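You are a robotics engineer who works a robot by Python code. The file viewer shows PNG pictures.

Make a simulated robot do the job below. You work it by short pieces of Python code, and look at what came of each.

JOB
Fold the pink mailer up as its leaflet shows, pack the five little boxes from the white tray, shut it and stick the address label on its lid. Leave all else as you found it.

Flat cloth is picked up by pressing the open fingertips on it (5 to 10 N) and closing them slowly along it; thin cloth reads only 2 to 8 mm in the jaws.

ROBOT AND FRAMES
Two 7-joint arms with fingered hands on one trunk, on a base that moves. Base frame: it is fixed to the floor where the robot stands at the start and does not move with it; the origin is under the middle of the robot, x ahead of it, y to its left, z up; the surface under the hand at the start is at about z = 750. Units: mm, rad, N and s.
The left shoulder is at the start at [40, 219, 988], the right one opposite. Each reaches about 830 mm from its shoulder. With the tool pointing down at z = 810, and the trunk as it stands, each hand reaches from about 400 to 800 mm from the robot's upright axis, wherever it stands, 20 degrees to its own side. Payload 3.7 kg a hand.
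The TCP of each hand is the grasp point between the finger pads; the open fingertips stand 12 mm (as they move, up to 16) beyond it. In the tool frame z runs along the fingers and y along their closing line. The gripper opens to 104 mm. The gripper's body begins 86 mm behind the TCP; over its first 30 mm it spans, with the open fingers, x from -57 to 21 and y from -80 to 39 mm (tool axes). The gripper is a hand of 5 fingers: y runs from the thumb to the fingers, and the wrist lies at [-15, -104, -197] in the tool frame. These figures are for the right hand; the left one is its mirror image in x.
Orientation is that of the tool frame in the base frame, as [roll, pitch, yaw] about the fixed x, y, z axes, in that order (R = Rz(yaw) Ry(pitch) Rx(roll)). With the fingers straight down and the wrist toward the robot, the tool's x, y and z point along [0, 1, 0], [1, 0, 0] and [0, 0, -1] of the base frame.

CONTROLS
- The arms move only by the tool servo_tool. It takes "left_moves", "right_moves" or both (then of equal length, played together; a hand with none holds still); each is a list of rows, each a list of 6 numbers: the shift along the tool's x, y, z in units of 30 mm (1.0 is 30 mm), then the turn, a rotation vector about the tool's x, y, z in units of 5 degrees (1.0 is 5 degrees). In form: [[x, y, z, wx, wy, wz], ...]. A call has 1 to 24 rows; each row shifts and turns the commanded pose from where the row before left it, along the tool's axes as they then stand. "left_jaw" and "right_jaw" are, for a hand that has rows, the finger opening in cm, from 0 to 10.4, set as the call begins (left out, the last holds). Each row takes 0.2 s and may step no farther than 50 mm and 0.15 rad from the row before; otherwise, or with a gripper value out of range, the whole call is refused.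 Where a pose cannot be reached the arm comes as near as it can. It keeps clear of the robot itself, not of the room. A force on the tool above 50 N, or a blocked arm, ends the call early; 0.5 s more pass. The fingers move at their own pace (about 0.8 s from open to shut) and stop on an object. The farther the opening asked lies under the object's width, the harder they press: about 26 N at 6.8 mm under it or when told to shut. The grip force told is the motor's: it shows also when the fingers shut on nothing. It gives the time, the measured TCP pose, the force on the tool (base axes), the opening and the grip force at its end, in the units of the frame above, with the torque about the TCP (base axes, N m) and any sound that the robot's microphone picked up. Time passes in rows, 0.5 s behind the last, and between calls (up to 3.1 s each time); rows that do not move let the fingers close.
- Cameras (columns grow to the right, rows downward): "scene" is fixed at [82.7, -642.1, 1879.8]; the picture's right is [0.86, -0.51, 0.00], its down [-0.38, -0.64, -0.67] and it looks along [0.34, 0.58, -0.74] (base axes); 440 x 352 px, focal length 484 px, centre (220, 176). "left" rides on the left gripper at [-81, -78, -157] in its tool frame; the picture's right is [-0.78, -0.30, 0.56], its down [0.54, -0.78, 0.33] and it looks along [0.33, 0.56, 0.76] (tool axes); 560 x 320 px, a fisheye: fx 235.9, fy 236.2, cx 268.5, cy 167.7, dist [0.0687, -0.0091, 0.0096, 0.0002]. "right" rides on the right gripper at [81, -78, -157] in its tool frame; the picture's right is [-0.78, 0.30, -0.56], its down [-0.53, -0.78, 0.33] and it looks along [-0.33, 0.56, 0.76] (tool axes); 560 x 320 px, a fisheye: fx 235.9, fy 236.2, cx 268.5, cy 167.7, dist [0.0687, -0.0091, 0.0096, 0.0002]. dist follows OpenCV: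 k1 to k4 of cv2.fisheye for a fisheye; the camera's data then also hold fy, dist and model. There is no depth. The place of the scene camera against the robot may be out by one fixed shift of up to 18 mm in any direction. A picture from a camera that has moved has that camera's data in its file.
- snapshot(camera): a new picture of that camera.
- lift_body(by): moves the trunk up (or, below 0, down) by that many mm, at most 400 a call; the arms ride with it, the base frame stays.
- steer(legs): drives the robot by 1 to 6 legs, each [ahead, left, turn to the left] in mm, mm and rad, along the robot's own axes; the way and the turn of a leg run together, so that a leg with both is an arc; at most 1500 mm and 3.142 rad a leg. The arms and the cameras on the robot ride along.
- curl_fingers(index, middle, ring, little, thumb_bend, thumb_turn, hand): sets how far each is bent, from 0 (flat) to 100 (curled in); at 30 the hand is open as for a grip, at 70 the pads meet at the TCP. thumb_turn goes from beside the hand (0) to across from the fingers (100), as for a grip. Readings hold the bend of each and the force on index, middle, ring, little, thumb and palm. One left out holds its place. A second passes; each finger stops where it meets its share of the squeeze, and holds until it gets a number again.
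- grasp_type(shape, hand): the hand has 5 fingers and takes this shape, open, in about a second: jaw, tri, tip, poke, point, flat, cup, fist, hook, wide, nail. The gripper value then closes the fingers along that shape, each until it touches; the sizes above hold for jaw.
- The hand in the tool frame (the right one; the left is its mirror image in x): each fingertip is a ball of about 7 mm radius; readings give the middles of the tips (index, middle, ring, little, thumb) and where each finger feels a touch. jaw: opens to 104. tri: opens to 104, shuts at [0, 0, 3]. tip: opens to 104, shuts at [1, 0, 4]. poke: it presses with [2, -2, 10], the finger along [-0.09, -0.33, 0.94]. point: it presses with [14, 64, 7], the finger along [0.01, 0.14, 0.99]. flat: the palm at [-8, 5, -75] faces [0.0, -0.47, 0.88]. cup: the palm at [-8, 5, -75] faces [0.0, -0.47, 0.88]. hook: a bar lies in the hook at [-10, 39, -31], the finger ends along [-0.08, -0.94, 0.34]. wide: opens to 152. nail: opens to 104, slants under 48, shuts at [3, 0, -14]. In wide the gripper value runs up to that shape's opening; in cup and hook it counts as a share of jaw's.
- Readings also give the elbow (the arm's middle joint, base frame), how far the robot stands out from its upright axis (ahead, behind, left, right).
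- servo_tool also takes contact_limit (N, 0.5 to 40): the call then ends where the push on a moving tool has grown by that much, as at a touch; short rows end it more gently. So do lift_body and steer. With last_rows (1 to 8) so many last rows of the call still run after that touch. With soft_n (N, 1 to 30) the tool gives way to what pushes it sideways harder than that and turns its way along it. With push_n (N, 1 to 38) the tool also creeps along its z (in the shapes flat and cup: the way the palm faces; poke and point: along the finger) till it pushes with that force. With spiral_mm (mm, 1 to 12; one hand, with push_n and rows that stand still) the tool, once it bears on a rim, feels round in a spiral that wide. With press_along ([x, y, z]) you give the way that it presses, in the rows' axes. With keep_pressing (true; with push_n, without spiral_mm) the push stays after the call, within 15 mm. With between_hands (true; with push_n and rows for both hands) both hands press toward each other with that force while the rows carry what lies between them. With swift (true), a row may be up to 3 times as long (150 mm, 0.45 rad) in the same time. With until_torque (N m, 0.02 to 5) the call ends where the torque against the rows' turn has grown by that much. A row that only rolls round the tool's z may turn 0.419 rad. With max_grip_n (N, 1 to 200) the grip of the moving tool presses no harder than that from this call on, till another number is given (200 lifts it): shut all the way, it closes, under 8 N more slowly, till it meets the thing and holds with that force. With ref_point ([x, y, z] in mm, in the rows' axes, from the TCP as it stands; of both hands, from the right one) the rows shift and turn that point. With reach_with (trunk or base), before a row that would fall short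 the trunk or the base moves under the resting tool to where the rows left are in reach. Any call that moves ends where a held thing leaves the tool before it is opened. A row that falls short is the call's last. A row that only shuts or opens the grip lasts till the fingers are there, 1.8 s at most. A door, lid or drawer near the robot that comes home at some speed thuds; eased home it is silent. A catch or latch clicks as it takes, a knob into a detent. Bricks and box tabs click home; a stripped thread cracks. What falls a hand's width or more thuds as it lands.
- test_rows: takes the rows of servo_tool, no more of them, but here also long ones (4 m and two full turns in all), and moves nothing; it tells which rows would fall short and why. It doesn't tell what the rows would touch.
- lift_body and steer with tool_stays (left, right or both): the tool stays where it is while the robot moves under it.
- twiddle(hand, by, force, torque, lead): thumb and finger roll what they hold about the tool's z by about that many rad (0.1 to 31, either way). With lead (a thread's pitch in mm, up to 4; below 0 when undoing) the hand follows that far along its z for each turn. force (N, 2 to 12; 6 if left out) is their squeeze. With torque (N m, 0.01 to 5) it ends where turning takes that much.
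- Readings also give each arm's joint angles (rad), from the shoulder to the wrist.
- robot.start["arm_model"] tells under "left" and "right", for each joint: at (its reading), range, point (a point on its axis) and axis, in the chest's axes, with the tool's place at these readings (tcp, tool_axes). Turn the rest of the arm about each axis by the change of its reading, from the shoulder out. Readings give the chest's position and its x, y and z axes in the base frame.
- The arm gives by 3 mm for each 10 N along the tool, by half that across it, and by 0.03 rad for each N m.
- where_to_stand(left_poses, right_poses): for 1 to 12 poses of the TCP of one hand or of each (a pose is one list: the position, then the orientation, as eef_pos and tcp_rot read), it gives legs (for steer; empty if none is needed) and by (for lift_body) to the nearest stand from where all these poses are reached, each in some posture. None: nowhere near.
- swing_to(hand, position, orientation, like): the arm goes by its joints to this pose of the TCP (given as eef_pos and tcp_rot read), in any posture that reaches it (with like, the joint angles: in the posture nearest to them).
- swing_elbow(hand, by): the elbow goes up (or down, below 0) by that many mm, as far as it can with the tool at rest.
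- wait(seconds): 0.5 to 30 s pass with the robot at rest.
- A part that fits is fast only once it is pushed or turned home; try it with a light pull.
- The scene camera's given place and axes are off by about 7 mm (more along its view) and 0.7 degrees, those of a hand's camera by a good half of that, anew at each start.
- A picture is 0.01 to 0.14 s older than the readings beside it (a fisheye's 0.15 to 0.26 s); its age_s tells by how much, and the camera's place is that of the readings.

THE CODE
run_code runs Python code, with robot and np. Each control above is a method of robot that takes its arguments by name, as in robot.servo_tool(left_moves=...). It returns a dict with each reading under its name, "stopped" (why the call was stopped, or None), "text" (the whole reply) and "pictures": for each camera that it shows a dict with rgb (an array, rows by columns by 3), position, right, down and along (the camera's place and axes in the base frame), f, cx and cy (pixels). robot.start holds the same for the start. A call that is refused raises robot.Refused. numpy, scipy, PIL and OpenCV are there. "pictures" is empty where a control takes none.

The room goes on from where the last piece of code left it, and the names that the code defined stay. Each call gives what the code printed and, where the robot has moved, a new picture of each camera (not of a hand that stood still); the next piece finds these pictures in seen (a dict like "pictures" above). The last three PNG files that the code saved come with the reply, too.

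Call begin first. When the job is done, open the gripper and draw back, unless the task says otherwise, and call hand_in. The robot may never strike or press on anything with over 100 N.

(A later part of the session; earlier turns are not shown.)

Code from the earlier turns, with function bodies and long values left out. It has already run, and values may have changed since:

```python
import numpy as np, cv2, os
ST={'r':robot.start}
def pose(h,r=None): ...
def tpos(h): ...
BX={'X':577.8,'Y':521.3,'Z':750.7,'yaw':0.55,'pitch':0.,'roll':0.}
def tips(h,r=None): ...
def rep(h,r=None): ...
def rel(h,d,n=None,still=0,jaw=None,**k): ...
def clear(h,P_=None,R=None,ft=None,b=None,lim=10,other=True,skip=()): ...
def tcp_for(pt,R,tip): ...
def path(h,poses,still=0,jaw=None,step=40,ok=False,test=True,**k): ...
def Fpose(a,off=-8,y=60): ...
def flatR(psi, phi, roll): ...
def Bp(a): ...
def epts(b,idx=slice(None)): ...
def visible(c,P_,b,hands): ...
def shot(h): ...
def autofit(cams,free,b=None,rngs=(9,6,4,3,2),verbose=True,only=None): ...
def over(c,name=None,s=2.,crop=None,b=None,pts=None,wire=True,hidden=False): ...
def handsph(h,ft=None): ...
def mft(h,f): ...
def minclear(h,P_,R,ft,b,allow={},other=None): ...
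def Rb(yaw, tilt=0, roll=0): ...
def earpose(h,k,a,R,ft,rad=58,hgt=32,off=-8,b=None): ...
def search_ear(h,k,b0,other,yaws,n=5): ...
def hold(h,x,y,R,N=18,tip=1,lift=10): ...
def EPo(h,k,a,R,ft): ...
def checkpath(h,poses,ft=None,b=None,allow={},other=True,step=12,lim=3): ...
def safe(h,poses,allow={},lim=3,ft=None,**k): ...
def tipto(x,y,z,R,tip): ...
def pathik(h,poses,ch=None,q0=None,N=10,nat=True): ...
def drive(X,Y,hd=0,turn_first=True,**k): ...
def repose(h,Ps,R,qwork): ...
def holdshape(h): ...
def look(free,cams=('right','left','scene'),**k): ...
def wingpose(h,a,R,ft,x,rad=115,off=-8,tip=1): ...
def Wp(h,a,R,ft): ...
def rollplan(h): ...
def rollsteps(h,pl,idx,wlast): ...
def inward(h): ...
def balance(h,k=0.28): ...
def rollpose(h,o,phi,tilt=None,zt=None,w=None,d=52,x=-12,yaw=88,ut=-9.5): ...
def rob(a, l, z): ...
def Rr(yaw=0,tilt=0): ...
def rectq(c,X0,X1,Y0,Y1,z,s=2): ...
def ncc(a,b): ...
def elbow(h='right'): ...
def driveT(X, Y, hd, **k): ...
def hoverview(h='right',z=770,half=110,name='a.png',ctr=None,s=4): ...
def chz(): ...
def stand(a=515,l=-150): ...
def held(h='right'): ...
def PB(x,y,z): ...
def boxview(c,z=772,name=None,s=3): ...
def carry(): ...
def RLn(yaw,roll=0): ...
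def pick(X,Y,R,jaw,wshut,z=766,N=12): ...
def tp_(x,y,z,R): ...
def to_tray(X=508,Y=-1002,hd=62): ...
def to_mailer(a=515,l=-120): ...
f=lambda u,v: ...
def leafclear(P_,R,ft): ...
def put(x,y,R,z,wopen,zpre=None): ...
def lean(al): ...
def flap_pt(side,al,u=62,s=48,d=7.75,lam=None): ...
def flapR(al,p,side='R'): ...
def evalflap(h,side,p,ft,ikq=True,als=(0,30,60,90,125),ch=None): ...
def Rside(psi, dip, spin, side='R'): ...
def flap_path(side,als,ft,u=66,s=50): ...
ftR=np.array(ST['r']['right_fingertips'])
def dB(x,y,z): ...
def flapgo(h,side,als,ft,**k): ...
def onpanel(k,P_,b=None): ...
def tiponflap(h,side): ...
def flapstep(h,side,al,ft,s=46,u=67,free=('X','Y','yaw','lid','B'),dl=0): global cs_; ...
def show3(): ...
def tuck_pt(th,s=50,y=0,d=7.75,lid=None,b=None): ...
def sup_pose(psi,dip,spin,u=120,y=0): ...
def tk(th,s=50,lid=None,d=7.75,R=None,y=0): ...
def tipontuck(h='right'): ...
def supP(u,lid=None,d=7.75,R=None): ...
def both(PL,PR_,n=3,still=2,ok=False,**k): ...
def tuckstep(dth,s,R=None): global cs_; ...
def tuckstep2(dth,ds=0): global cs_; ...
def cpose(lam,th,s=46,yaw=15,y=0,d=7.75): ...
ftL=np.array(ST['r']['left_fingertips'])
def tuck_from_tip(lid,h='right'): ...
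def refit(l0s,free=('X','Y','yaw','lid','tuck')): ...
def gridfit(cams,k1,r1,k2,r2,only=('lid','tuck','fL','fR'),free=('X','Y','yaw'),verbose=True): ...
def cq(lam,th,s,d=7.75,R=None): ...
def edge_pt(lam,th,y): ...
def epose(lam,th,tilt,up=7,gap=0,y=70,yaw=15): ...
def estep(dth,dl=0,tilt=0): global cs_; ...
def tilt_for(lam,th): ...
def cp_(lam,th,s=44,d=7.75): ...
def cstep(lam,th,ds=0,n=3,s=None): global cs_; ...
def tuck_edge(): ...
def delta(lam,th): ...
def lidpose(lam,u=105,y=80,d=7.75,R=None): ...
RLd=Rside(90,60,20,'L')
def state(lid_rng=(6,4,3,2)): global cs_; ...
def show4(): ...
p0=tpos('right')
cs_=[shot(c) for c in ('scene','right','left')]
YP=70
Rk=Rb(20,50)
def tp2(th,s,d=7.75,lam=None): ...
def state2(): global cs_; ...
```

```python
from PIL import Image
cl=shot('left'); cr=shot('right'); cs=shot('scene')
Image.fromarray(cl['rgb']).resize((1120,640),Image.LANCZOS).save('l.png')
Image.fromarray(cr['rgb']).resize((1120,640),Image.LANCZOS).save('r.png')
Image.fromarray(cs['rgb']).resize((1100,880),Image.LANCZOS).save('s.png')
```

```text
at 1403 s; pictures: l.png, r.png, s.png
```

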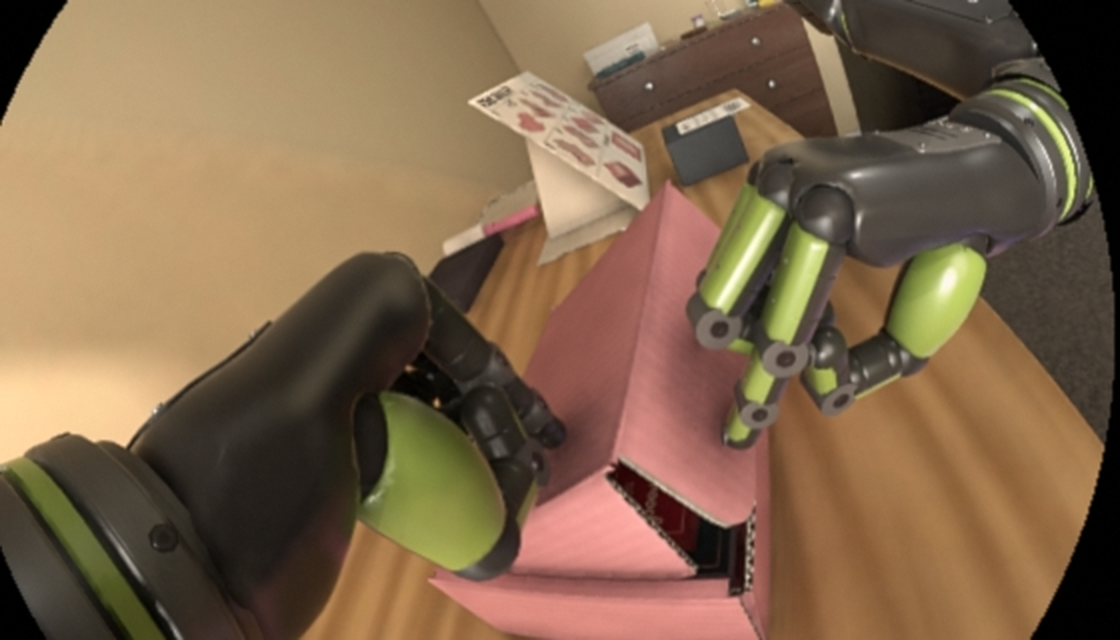

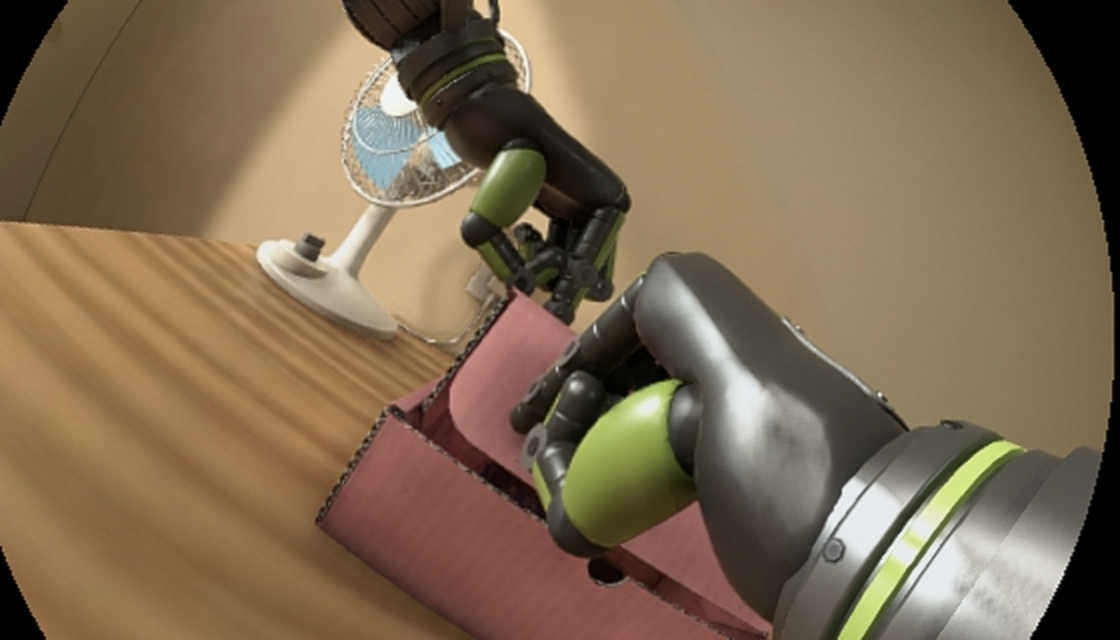

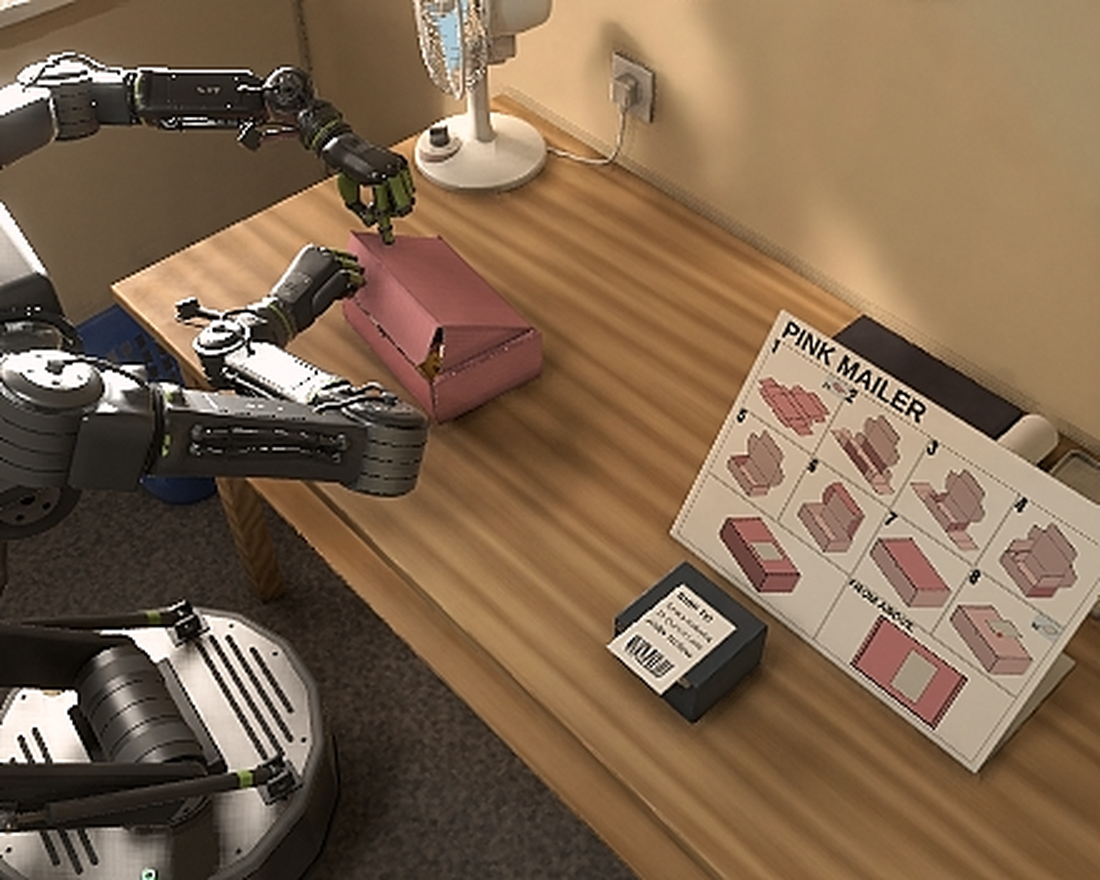

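```python
print(YP)
PL=[lidpose(59.5,117,81,7.0,RLd)]; PR=[tp2(97,50,7.0,59.5)]
print(PL[0][0],tpos('left'),PR[0][0],tpos('right'))
both(PL,PR,n=6,still=4)
state2(); show4()
```

```text
70
[646.1 418.2 889.6] [649.1 416.3 891. ] [579.8 410.6 857.4] [575.  411.9 862.6]
left T [647.7 418.5 889.5] F [ 0.3 -0.2  0.2] ff [0.3, 0.0, 0.0, 0.1, 0.1, 0.0] w 0.0 stop: None []
right T [578.4 410.6 858.1] F [-1.   0.1  0.6] ff [1.0, 0.1, 0.0, 0.1, 0.1, 0.1] w 0.0 stop: None []
fit X=658.2 Y=332.0 yaw=-8.5 lid=60.6 n [340, 142, 213] med 0.34
fit X=658.3 Y=332.0 yaw=-8.4 lid=60.7 tuck=92.4 n [339, 141, 210] med 0.35
  tuck by tip 89.4 {'s': 51.9, 'y': 69.0, 'd': 10.5} left on lid [118.4  81.6  -7.8] ([[-90.6, -0.0, 833.4]], array([-81.1,  -0. , 825.7]))
at 1406 s; pictures: scene, right, s.png, a.png, b.png
```

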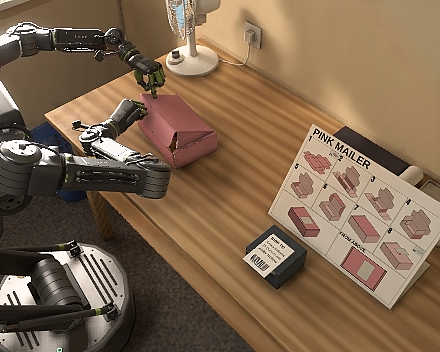

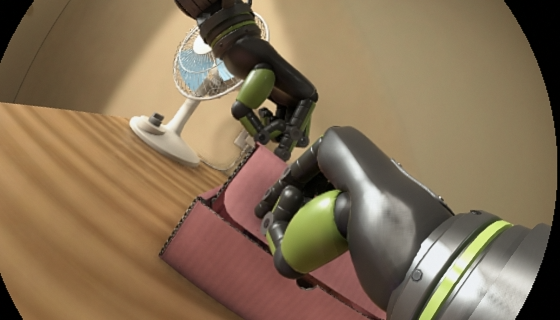

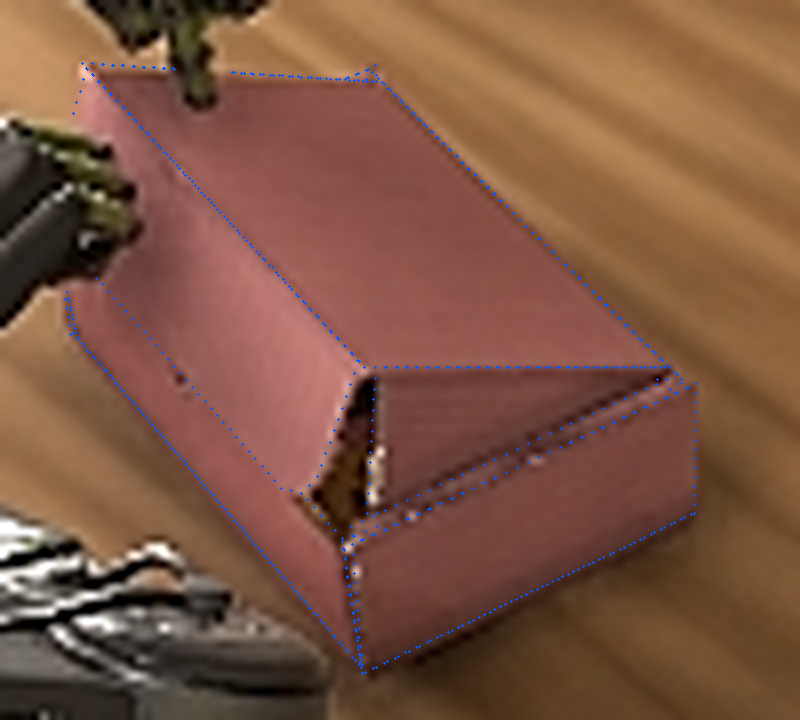

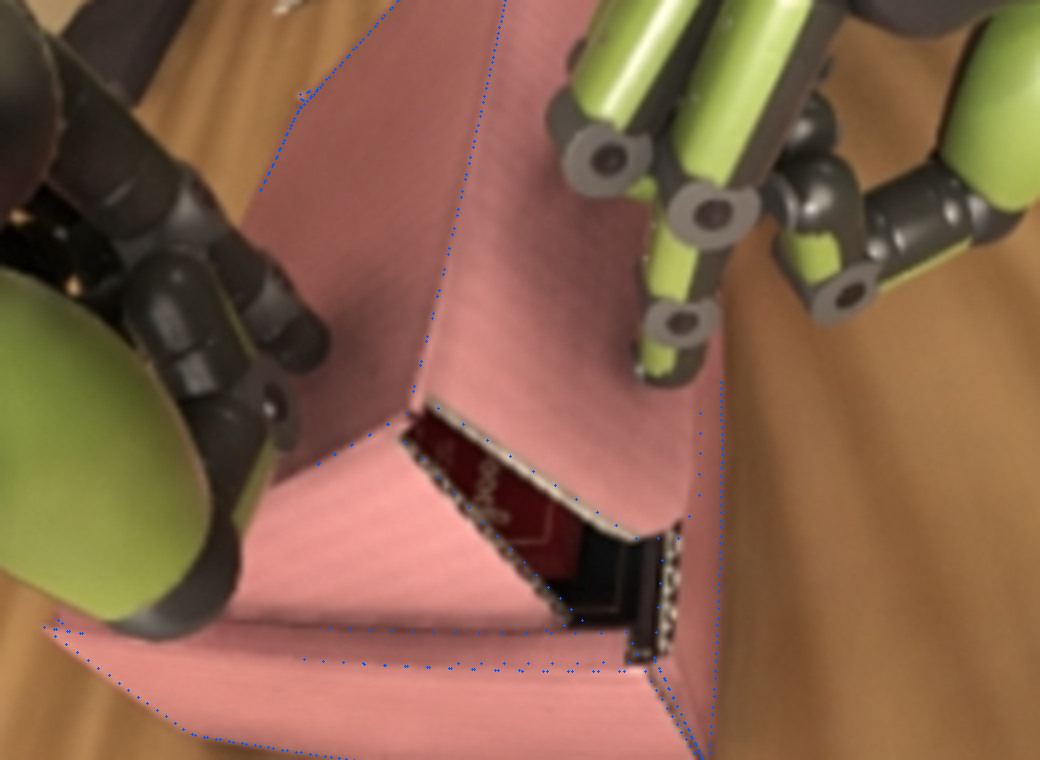

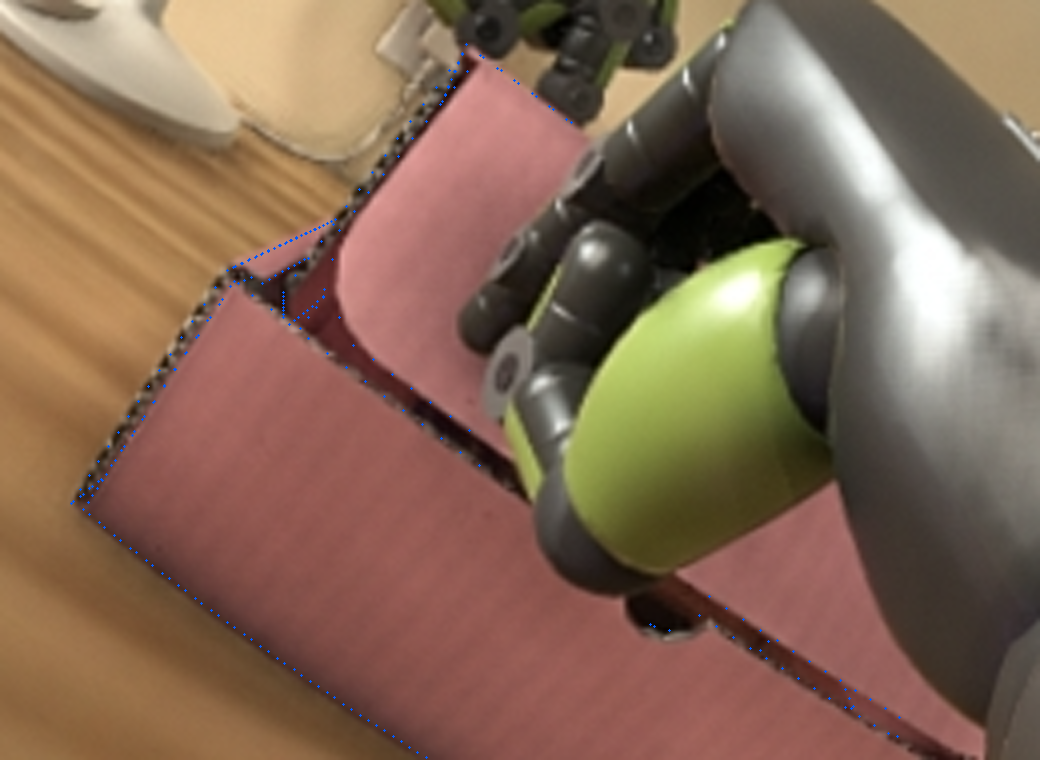

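```python
print(tips('left'),tips('right'))
print([np.round(onpanel('lid',t)-[154.2,0,0],1) for t in tips('left')])
```

```text
[[645.9 416.3 887.2]
 [658.2 446.7 926.3]
 [672.8 457.5 930. ]
 [684.2 463.4 931.6]
 [644.1 440.  924.6]] [[577.1 413.7 854.6]
 [542.  394.1 885.1]
 [538.5 376.4 888.3]
 [533.8 362.9 891.2]
 [544.1 409.7 882.2]]
[array([118.4,  81.6,  -7.8]), array([129.5, 113.5, -46. ]), array([119.9, 126.3, -55.2]), array([111.4, 133.8, -61.5]), array([140.3, 104.8, -38.6])]
at 1406 s; pictures: none, as the robot has not moved
```

```python
q0=ST['r']['left_joint_angles'] if 'left_joint_angles' in ST['r'] else None
print([k for k in ST['r'].keys() if 'left' in k])
for u in (117,90,70,55,45,35):
    for lam in (60,67):
        P_,R_=lidpose(lam,u,81,7.75,RLd)
        print(u,lam,P_,clear('left',P_,R_,b=dict(BX,lid=lam),lim=25))
```

```text
['left_eef_pos', 'left_tcp_rot', 'left_contact_force', 'left_mean force', 'left_wrist_torque', 'left_width', 'left_finger_force', 'left_shape', 'left_bend', 'left_finger forces', 'left_fingertips', 'left_touch', 'left_joint angles', 'left_elbow', "left joints allow a turn about the tool's z of", 'trunk travel left (down, up)']
117 60 [649.2 418.2 889.4] [('lid', 'index3', -1), ('tuck', 'thumb2', 19), ('fL', 'thumb2', 11)]
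117 67 [642.5 419.2 876.8] [('lid', 'index3', -1), ('tuck', 'thumb2', 21), ('fL', 'thumb2', 14)]
90 60 [672.8 414.7 876.6] [('lid', 'index3', -1), ('fL', 'thumb2', 11)]
90 67 [667.4 415.5 867. ] [('lid', 'index3', -1), ('fL', 'thumb2', 14)]
70 60 [690.2 412.1 867.2] [('lid', 'index3', -1), ('fL', 'thumb2', 11)]
70 67 [685.8 412.8 859.8] [('lid', 'index3', -1), ('fL', 'thumb2', 14)]
55 60 [703.3 410.2 860.1] [('lid', 'index3', -1), ('fL', 'thumb2', 11)]
55 67 [699.7 410.7 854.4] [('lid', 'index3', -1), ('fL', 'thumb2', 14)]
45 60 [712.  408.9 855.4] [('lid', 'index3', -1), ('fL', 'thumb2', 11)]
45 67 [708.9 409.4 850.8] [('lid', 'index3', -1), ('fL', 'thumb2', 14)]
35 60 [720.8 407.6 850.7] [('lid', 'index3', -1), ('fL', 'thumb2', 11)]
35 67 [718.1 408.  847.2] [('lid', 'index3', -1), ('fL', 'thumb2', 14)]
at 1406 s; pictures: none, as the robot has not moved
```

```python
path('left',[lidpose(60.3,100,80,7.75,RLd),lidpose(60.2,80,78,7.6,RLd)],step=4,still=4); rep('left'); rep('right')
state2()
path('left',[lidpose(60.0,55,75,7.5,RLd)],step=4,still=4); rep('left'); rep('right')
state2(); show4()
```

```text
left T [679.7 409.9 871.2] F [-0.1  0.1  2.1] ff [0.8, 0.0, 0.0, 0.0, 0.0, 0.1] w 0.0 stop: None []
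right T [578.7 410.9 858. ] F [-0.6  0.3 -0.1] ff [1.3, 0.0, 0.1, 0.0, 0.0, 0.0] w 0.0 stop: None []
fit X=659.4 Y=331.2 yaw=-8.7 lid=61.1 n [342, 141, 214] med 0.39
fit X=659.4 Y=331.2 yaw=-8.6 lid=61.1 tuck=88.0 n [343, 143, 215] med 0.39
  tuck by tip 85.6 {'s': 54.6, 'y': 68.4, 'd': 10.0} left on lid [82.  78.4 -6.6] ([[-95.6, -0.0, 834.6]], array([-81.1,   0. , 825.7]))
left T [705.9 404.2 858.5] F [ 0.2 -0.1  1.7] ff [0.7, 0.0, 0.1, 0.1, 0.0, 0.1] w 0.0 stop: None []
right T [578.6 410.8 858.1] F [-0.6  0.   0.2] ff [1.0, 0.0, 0.0, 0.1, 0.0, 0.0] w 0.0 stop: None []
fit X=660.8 Y=331.2 yaw=-8.9 lid=61.8 n [343, 129, 231] med 0.36
fit X=660.5 Y=331.2 yaw=-8.9 lid=61.7 tuck=85.2 n [341, 133, 238] med 0.38
  tuck by tip 82.0 {'s': 57.7, 'y': 67.0, 'd': 10.9} left on lid [53.5 74.  -7.9] ([[-98.6, 0.0, 834.4]], array([-81.1,  -0. , 825.7]))
at 1412 s; pictures: scene, left, s.png, a.png, b.png
```

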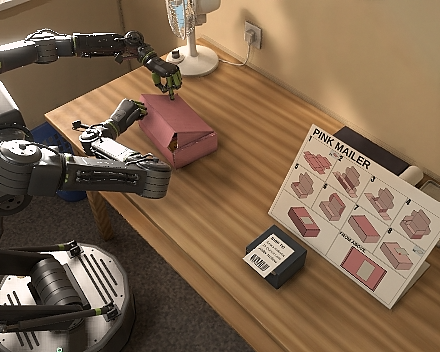

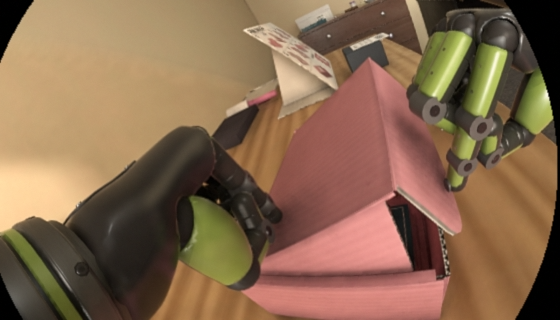

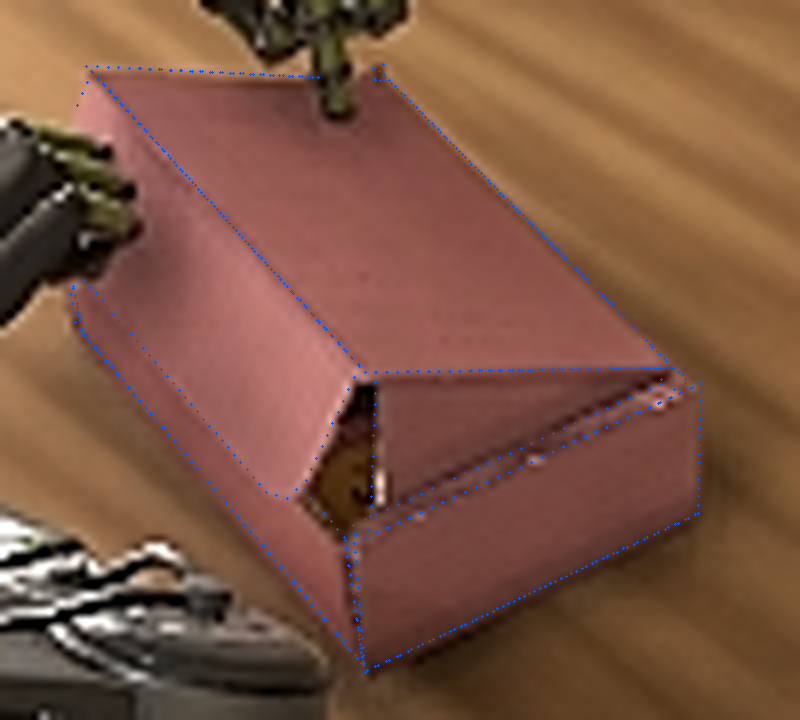

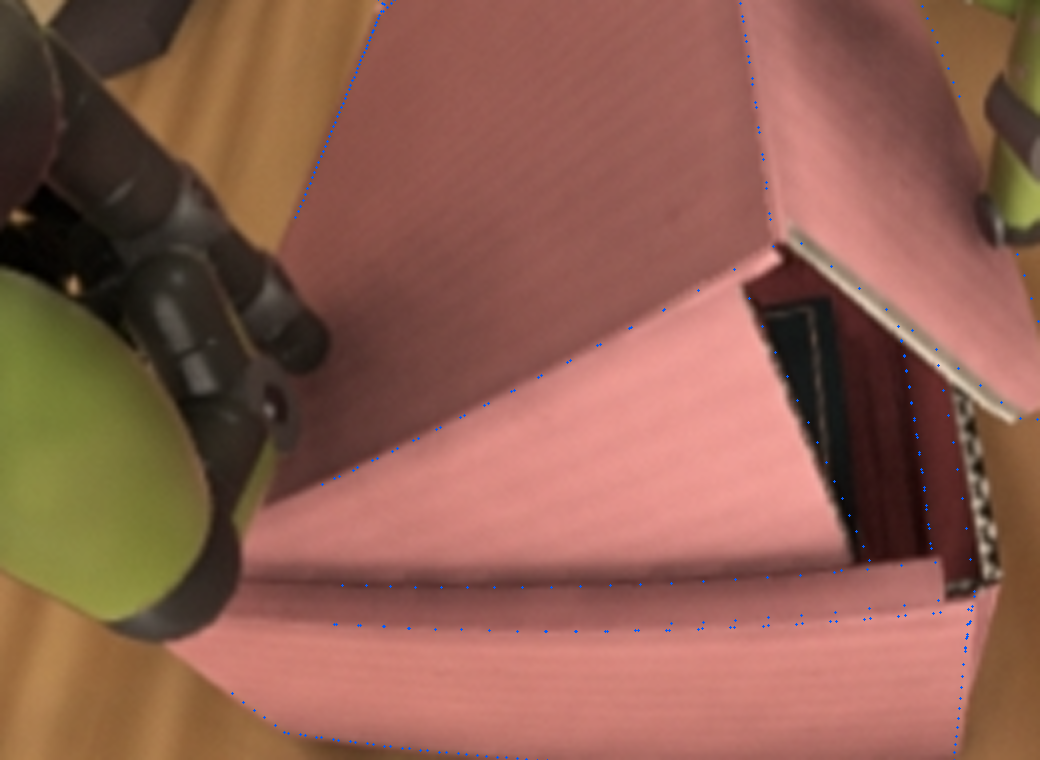

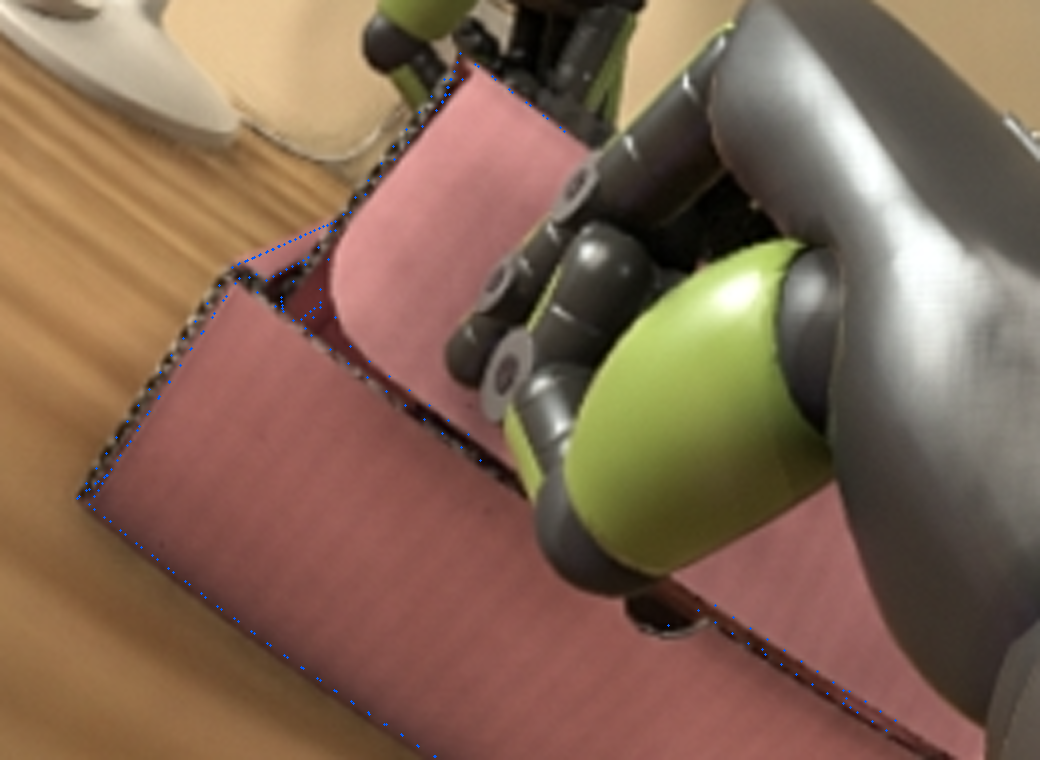

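```python
print(np.array(ST['r']['right_fingertips'])[0],ftR[0],np.array(ST['r']['left_fingertips'])[0],ftL[0])
PL=[lidpose(59.3,53.5,74,7.75,RLd)]; PR=[tp2(95,50,7.75,59.3)]
print(PL[0][0],tpos('left'),PR[0][0],tpos('right'))
both(PL,PR,n=8,still=4)
print(np.array(ST['r']['right_fingertips'])[0],np.array(ST['r']['left_fingertips'])[0])
state2()
def show5():
    over(cs_[0],'s.png',8,crop=(130,85,230,175)); over(cs_[2],'a.png',4,crop=(260,130,520,320)); over(cs_[1],'b.png',4,crop=(140,130,400,320))
show5()
```

```text
[  3.9 -10.   -0.9] [1.8 0.7 2.9] [-2.4  2.8  4.2] [-1.7  1.2  2.9]
[706.8 401.9 859.9] [705.9 404.2 858.5] [583.9 411.4 859.2] [578.6 410.8 858.1]
left T [705.2 399.7 859.3] F [ 0.4 -0.2  0.6] ff [0.5, 0.1, 0.0, 0.0, 0.0, 0.0] w 0.0 stop: None []
right T [585.  411.1 857.1] F [-1.6  0.2  0.6] ff [1.2, 0.0, 0.0, 0.0, 0.0, 0.0] w 0.0 stop: None []
[ 4.1 -7.1 -0.3] [-2.1 -0.3  2.9]
fit X=659.5 Y=331.2 yaw=-8.7 lid=59.7 n [318, 133, 223] med 0.38
fit X=659.2 Y=331.3 yaw=-8.7 lid=59.5 tuck=93.5 n [331, 134, 232] med 0.39
  tuck by tip 92.6 {'s': 57.2, 'y': 69.8, 'd': 8.6} left on lid [53.3 72.7 -6.6] ([[-89.2, 0.0, 836.1]], array([-81.1,   0. , 825.7]))
at 1415 s; pictures: scene, right, left, s.png, a.png, b.png
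```

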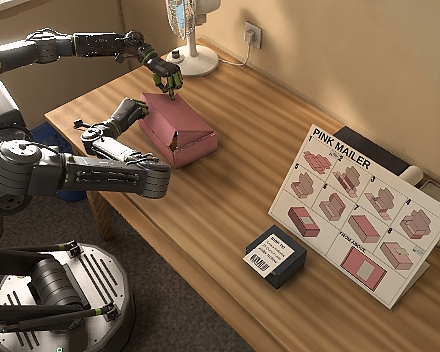

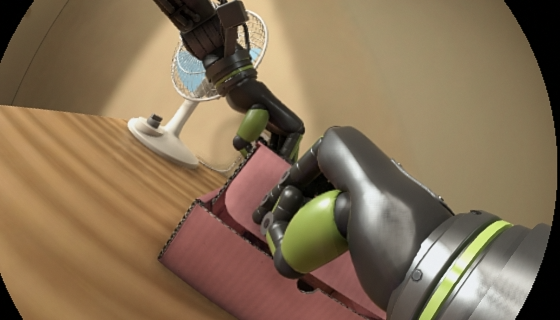

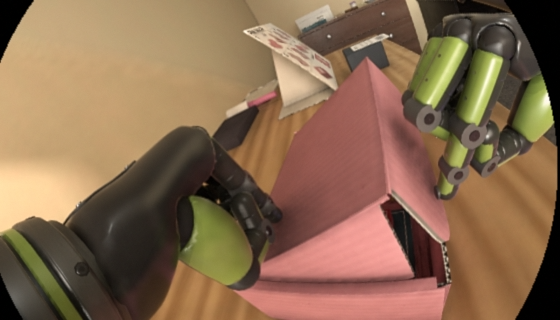

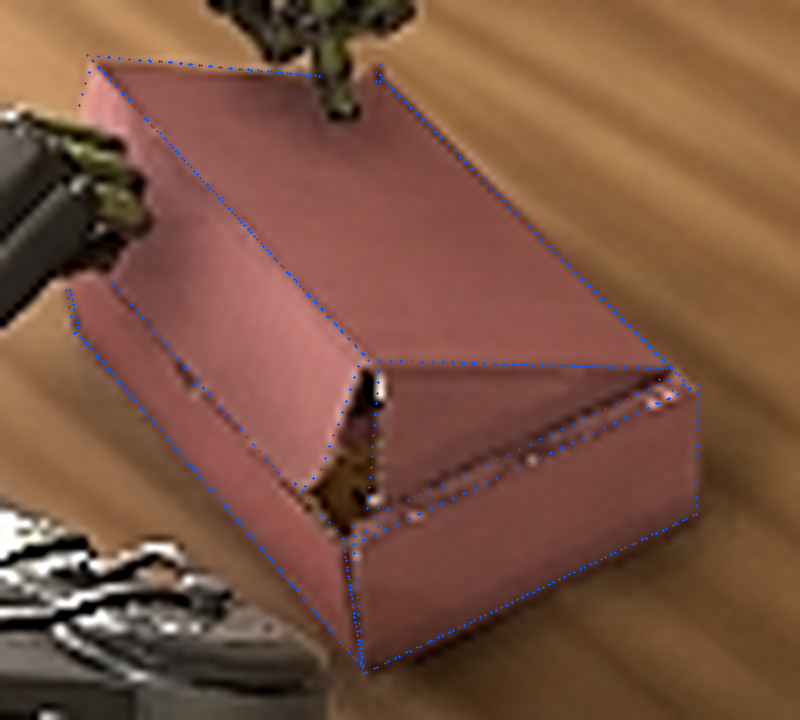

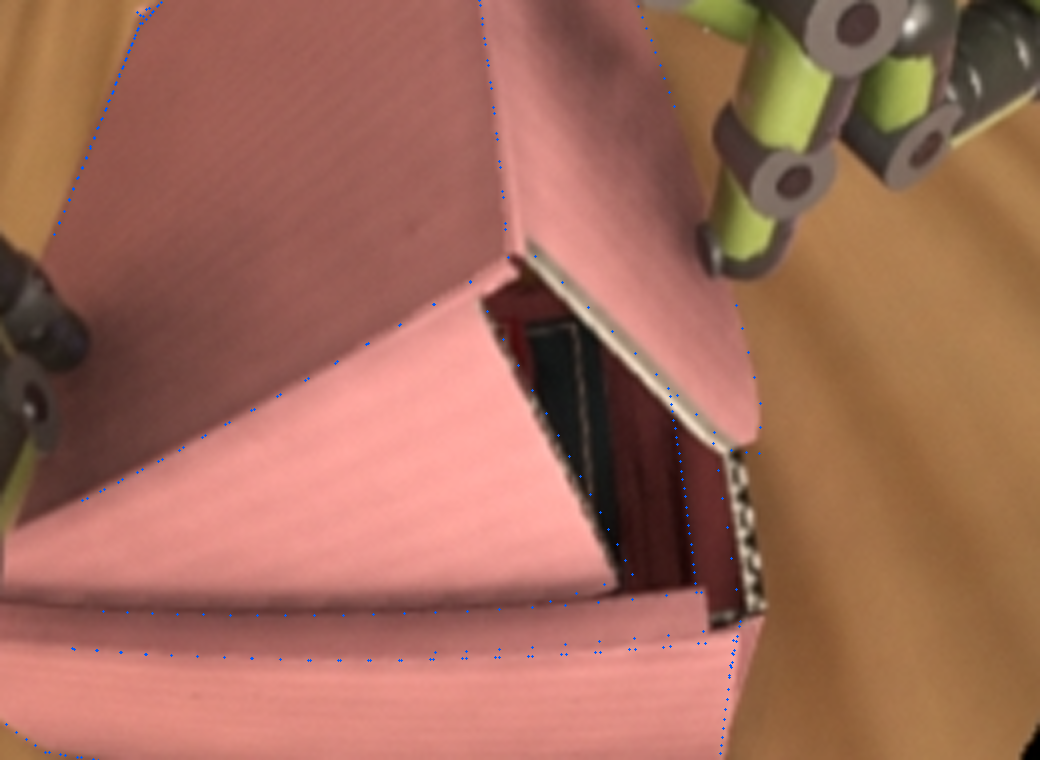

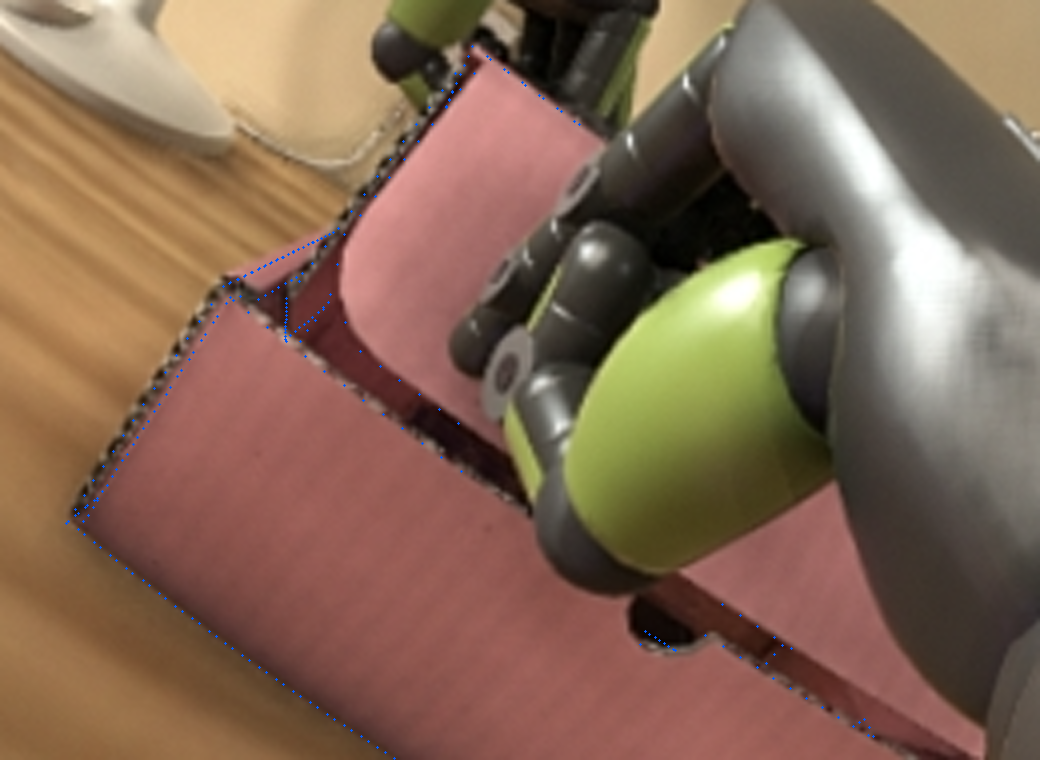

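```python
def tipgoal(th,s,lam,d=8.3):
    pt,b=tuck_pt(th,s=s,lid=lam,y=YP,d=d); return np.array(pt)
g=tipgoal(100,52,59.7); d=g-tips('right')[0]; print(d)
rel('right',d,n=6,still=4); rep('right'); rep('left')
print(np.array(ST['r']['right_fingertips'])[0],np.array(ST['r']['left_fingertips'])[0])
state2(); show5()
```

```text
[ 7.5 -0.9  1. ]
right T [589.8 409.  858.8] F [-1.9 -0.2  0.2] ff [1.5, 0.1, 0.1, 0.1, 0.0, 0.0] w 0.0 stop: None []
left T [705.3 399.5 859.6] F [0.9 0.1 0.6] ff [1.2, 0.0, 0.0, 0.1, 0.0, 0.0] w 0.0 stop: None []
[ 4.3 -8.2 -1. ] [-1.9  1.3  4.2]
fit X=660.9 Y=330.1 yaw=-8.9 lid=59.1 n [347, 142, 224] med 0.36
fit X=660.7 Y=330.1 yaw=-8.9 lid=59.1 tuck=96.2 n [343, 141, 223] med 0.37
  tuck by tip 94.1 {'s': 56.0, 'y': 68.8, 'd': 9.7} left on lid [54.3 71.7 -5.6] ([[-86.1, 0.0, 836.0]], array([-81.1,  -0. , 825.7]))
at 1417 s; pictures: scene, right, s.png, a.png, b.png
```

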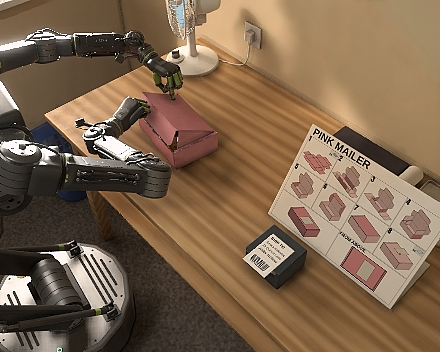

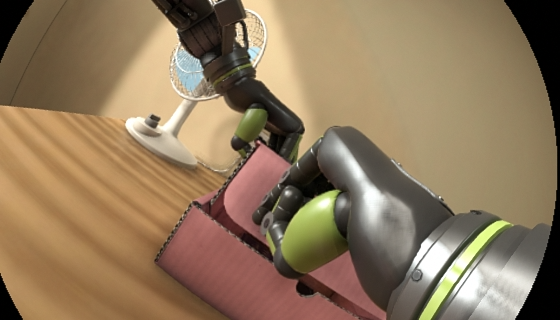

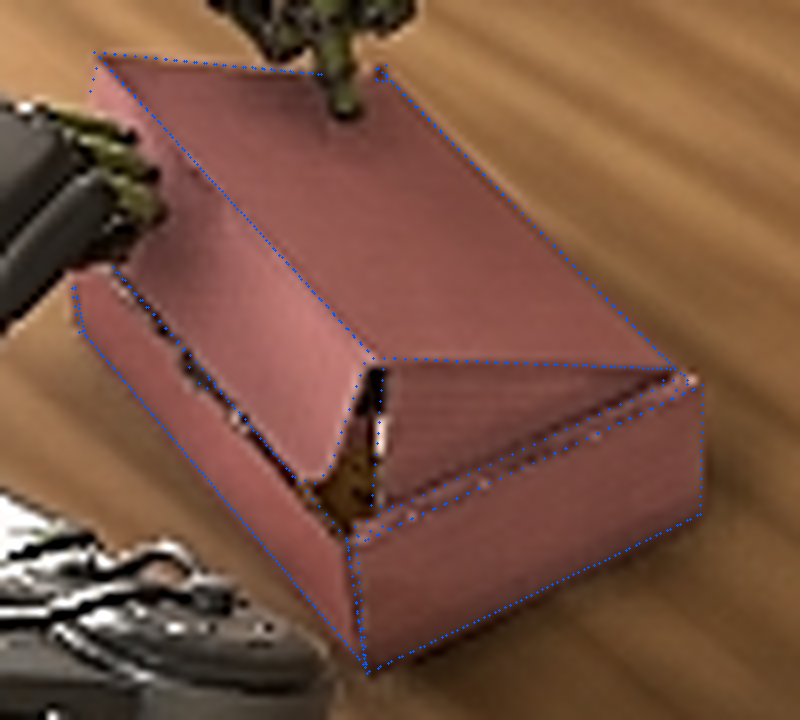

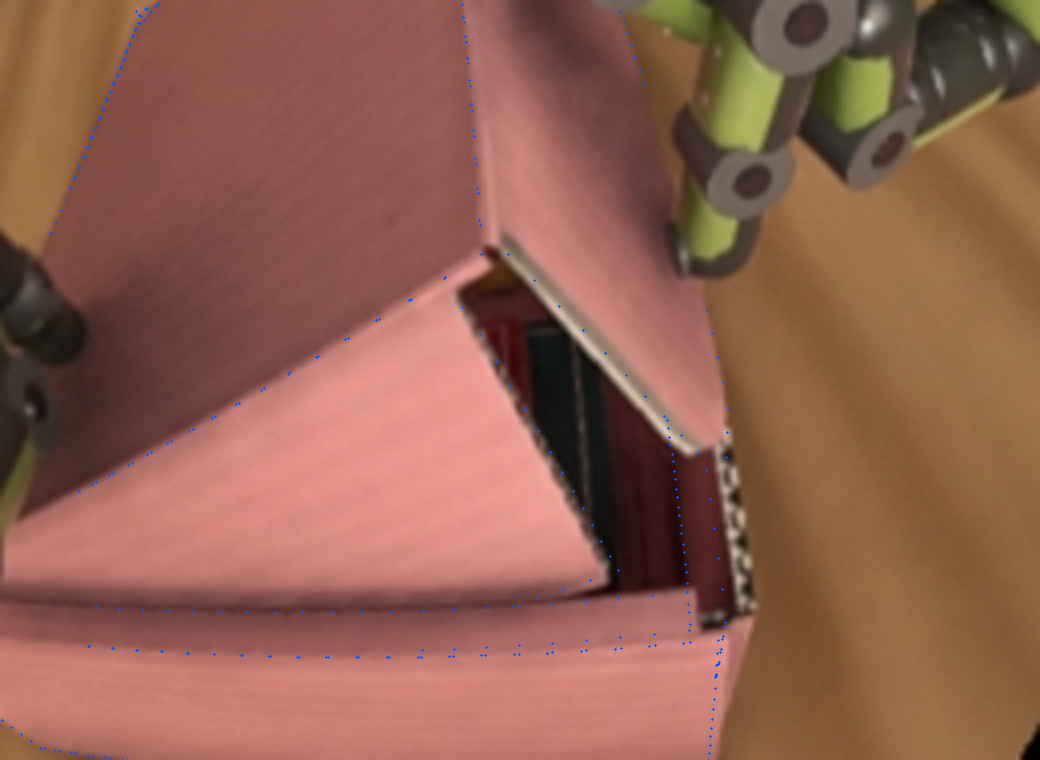

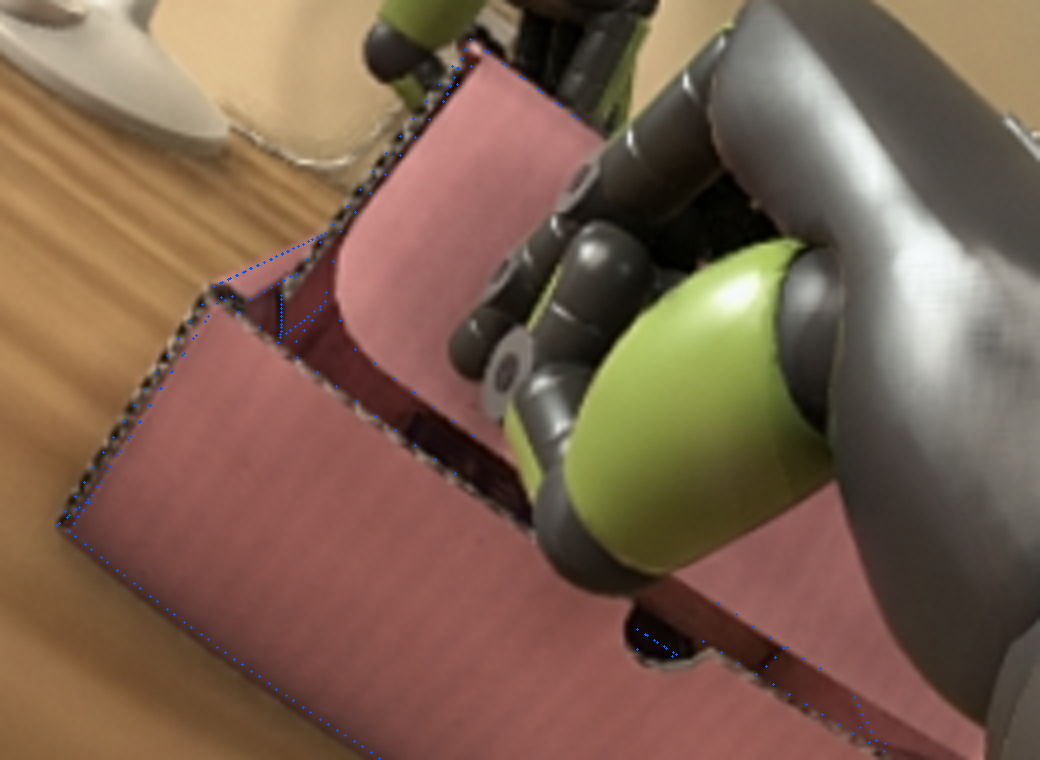

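```python
rel('right',dB(8,0,1.5),n=6,still=4); rep('right'); rep('left')
print(np.array(ST['r']['right_fingertips'])[0],np.array(ST['r']['left_fingertips'])[0])
state2(); show5()
```

```text
right T [600.2 409.2 859.6] F [-2.7 -0.4  0.2] ff [2.4, 0.0, 0.0, 0.0, 0.0, 0.0] w 0.0 stop: None []
left T [704.9 400.1 859.9] F [ 1.5 -0.5  2. ] ff [2.7, 0.1, 0.1, 0.1, 0.0, 0.0] w 0.0 stop: None []
[ 4.  -8.4 -1.2] [-1.9  1.3  4.2]
fit X=660.5 Y=330.3 yaw=-8.9 lid=58.1 n [348, 134, 223] med 0.38
fit X=660.5 Y=330.3 yaw=-8.9 lid=58.1 tuck=104.2 n [349, 134, 221] med 0.38
  tuck by tip 104.6 {'s': 53.4, 'y': 70.0, 'd': 7.4} left on lid [54.6 72.  -4.8] ([[-76.6, 0.0, 835.5]], array([-81.1,  -0. , 825.7]))
at 1419 s; pictures: scene, right, s.png, a.png, b.png
```

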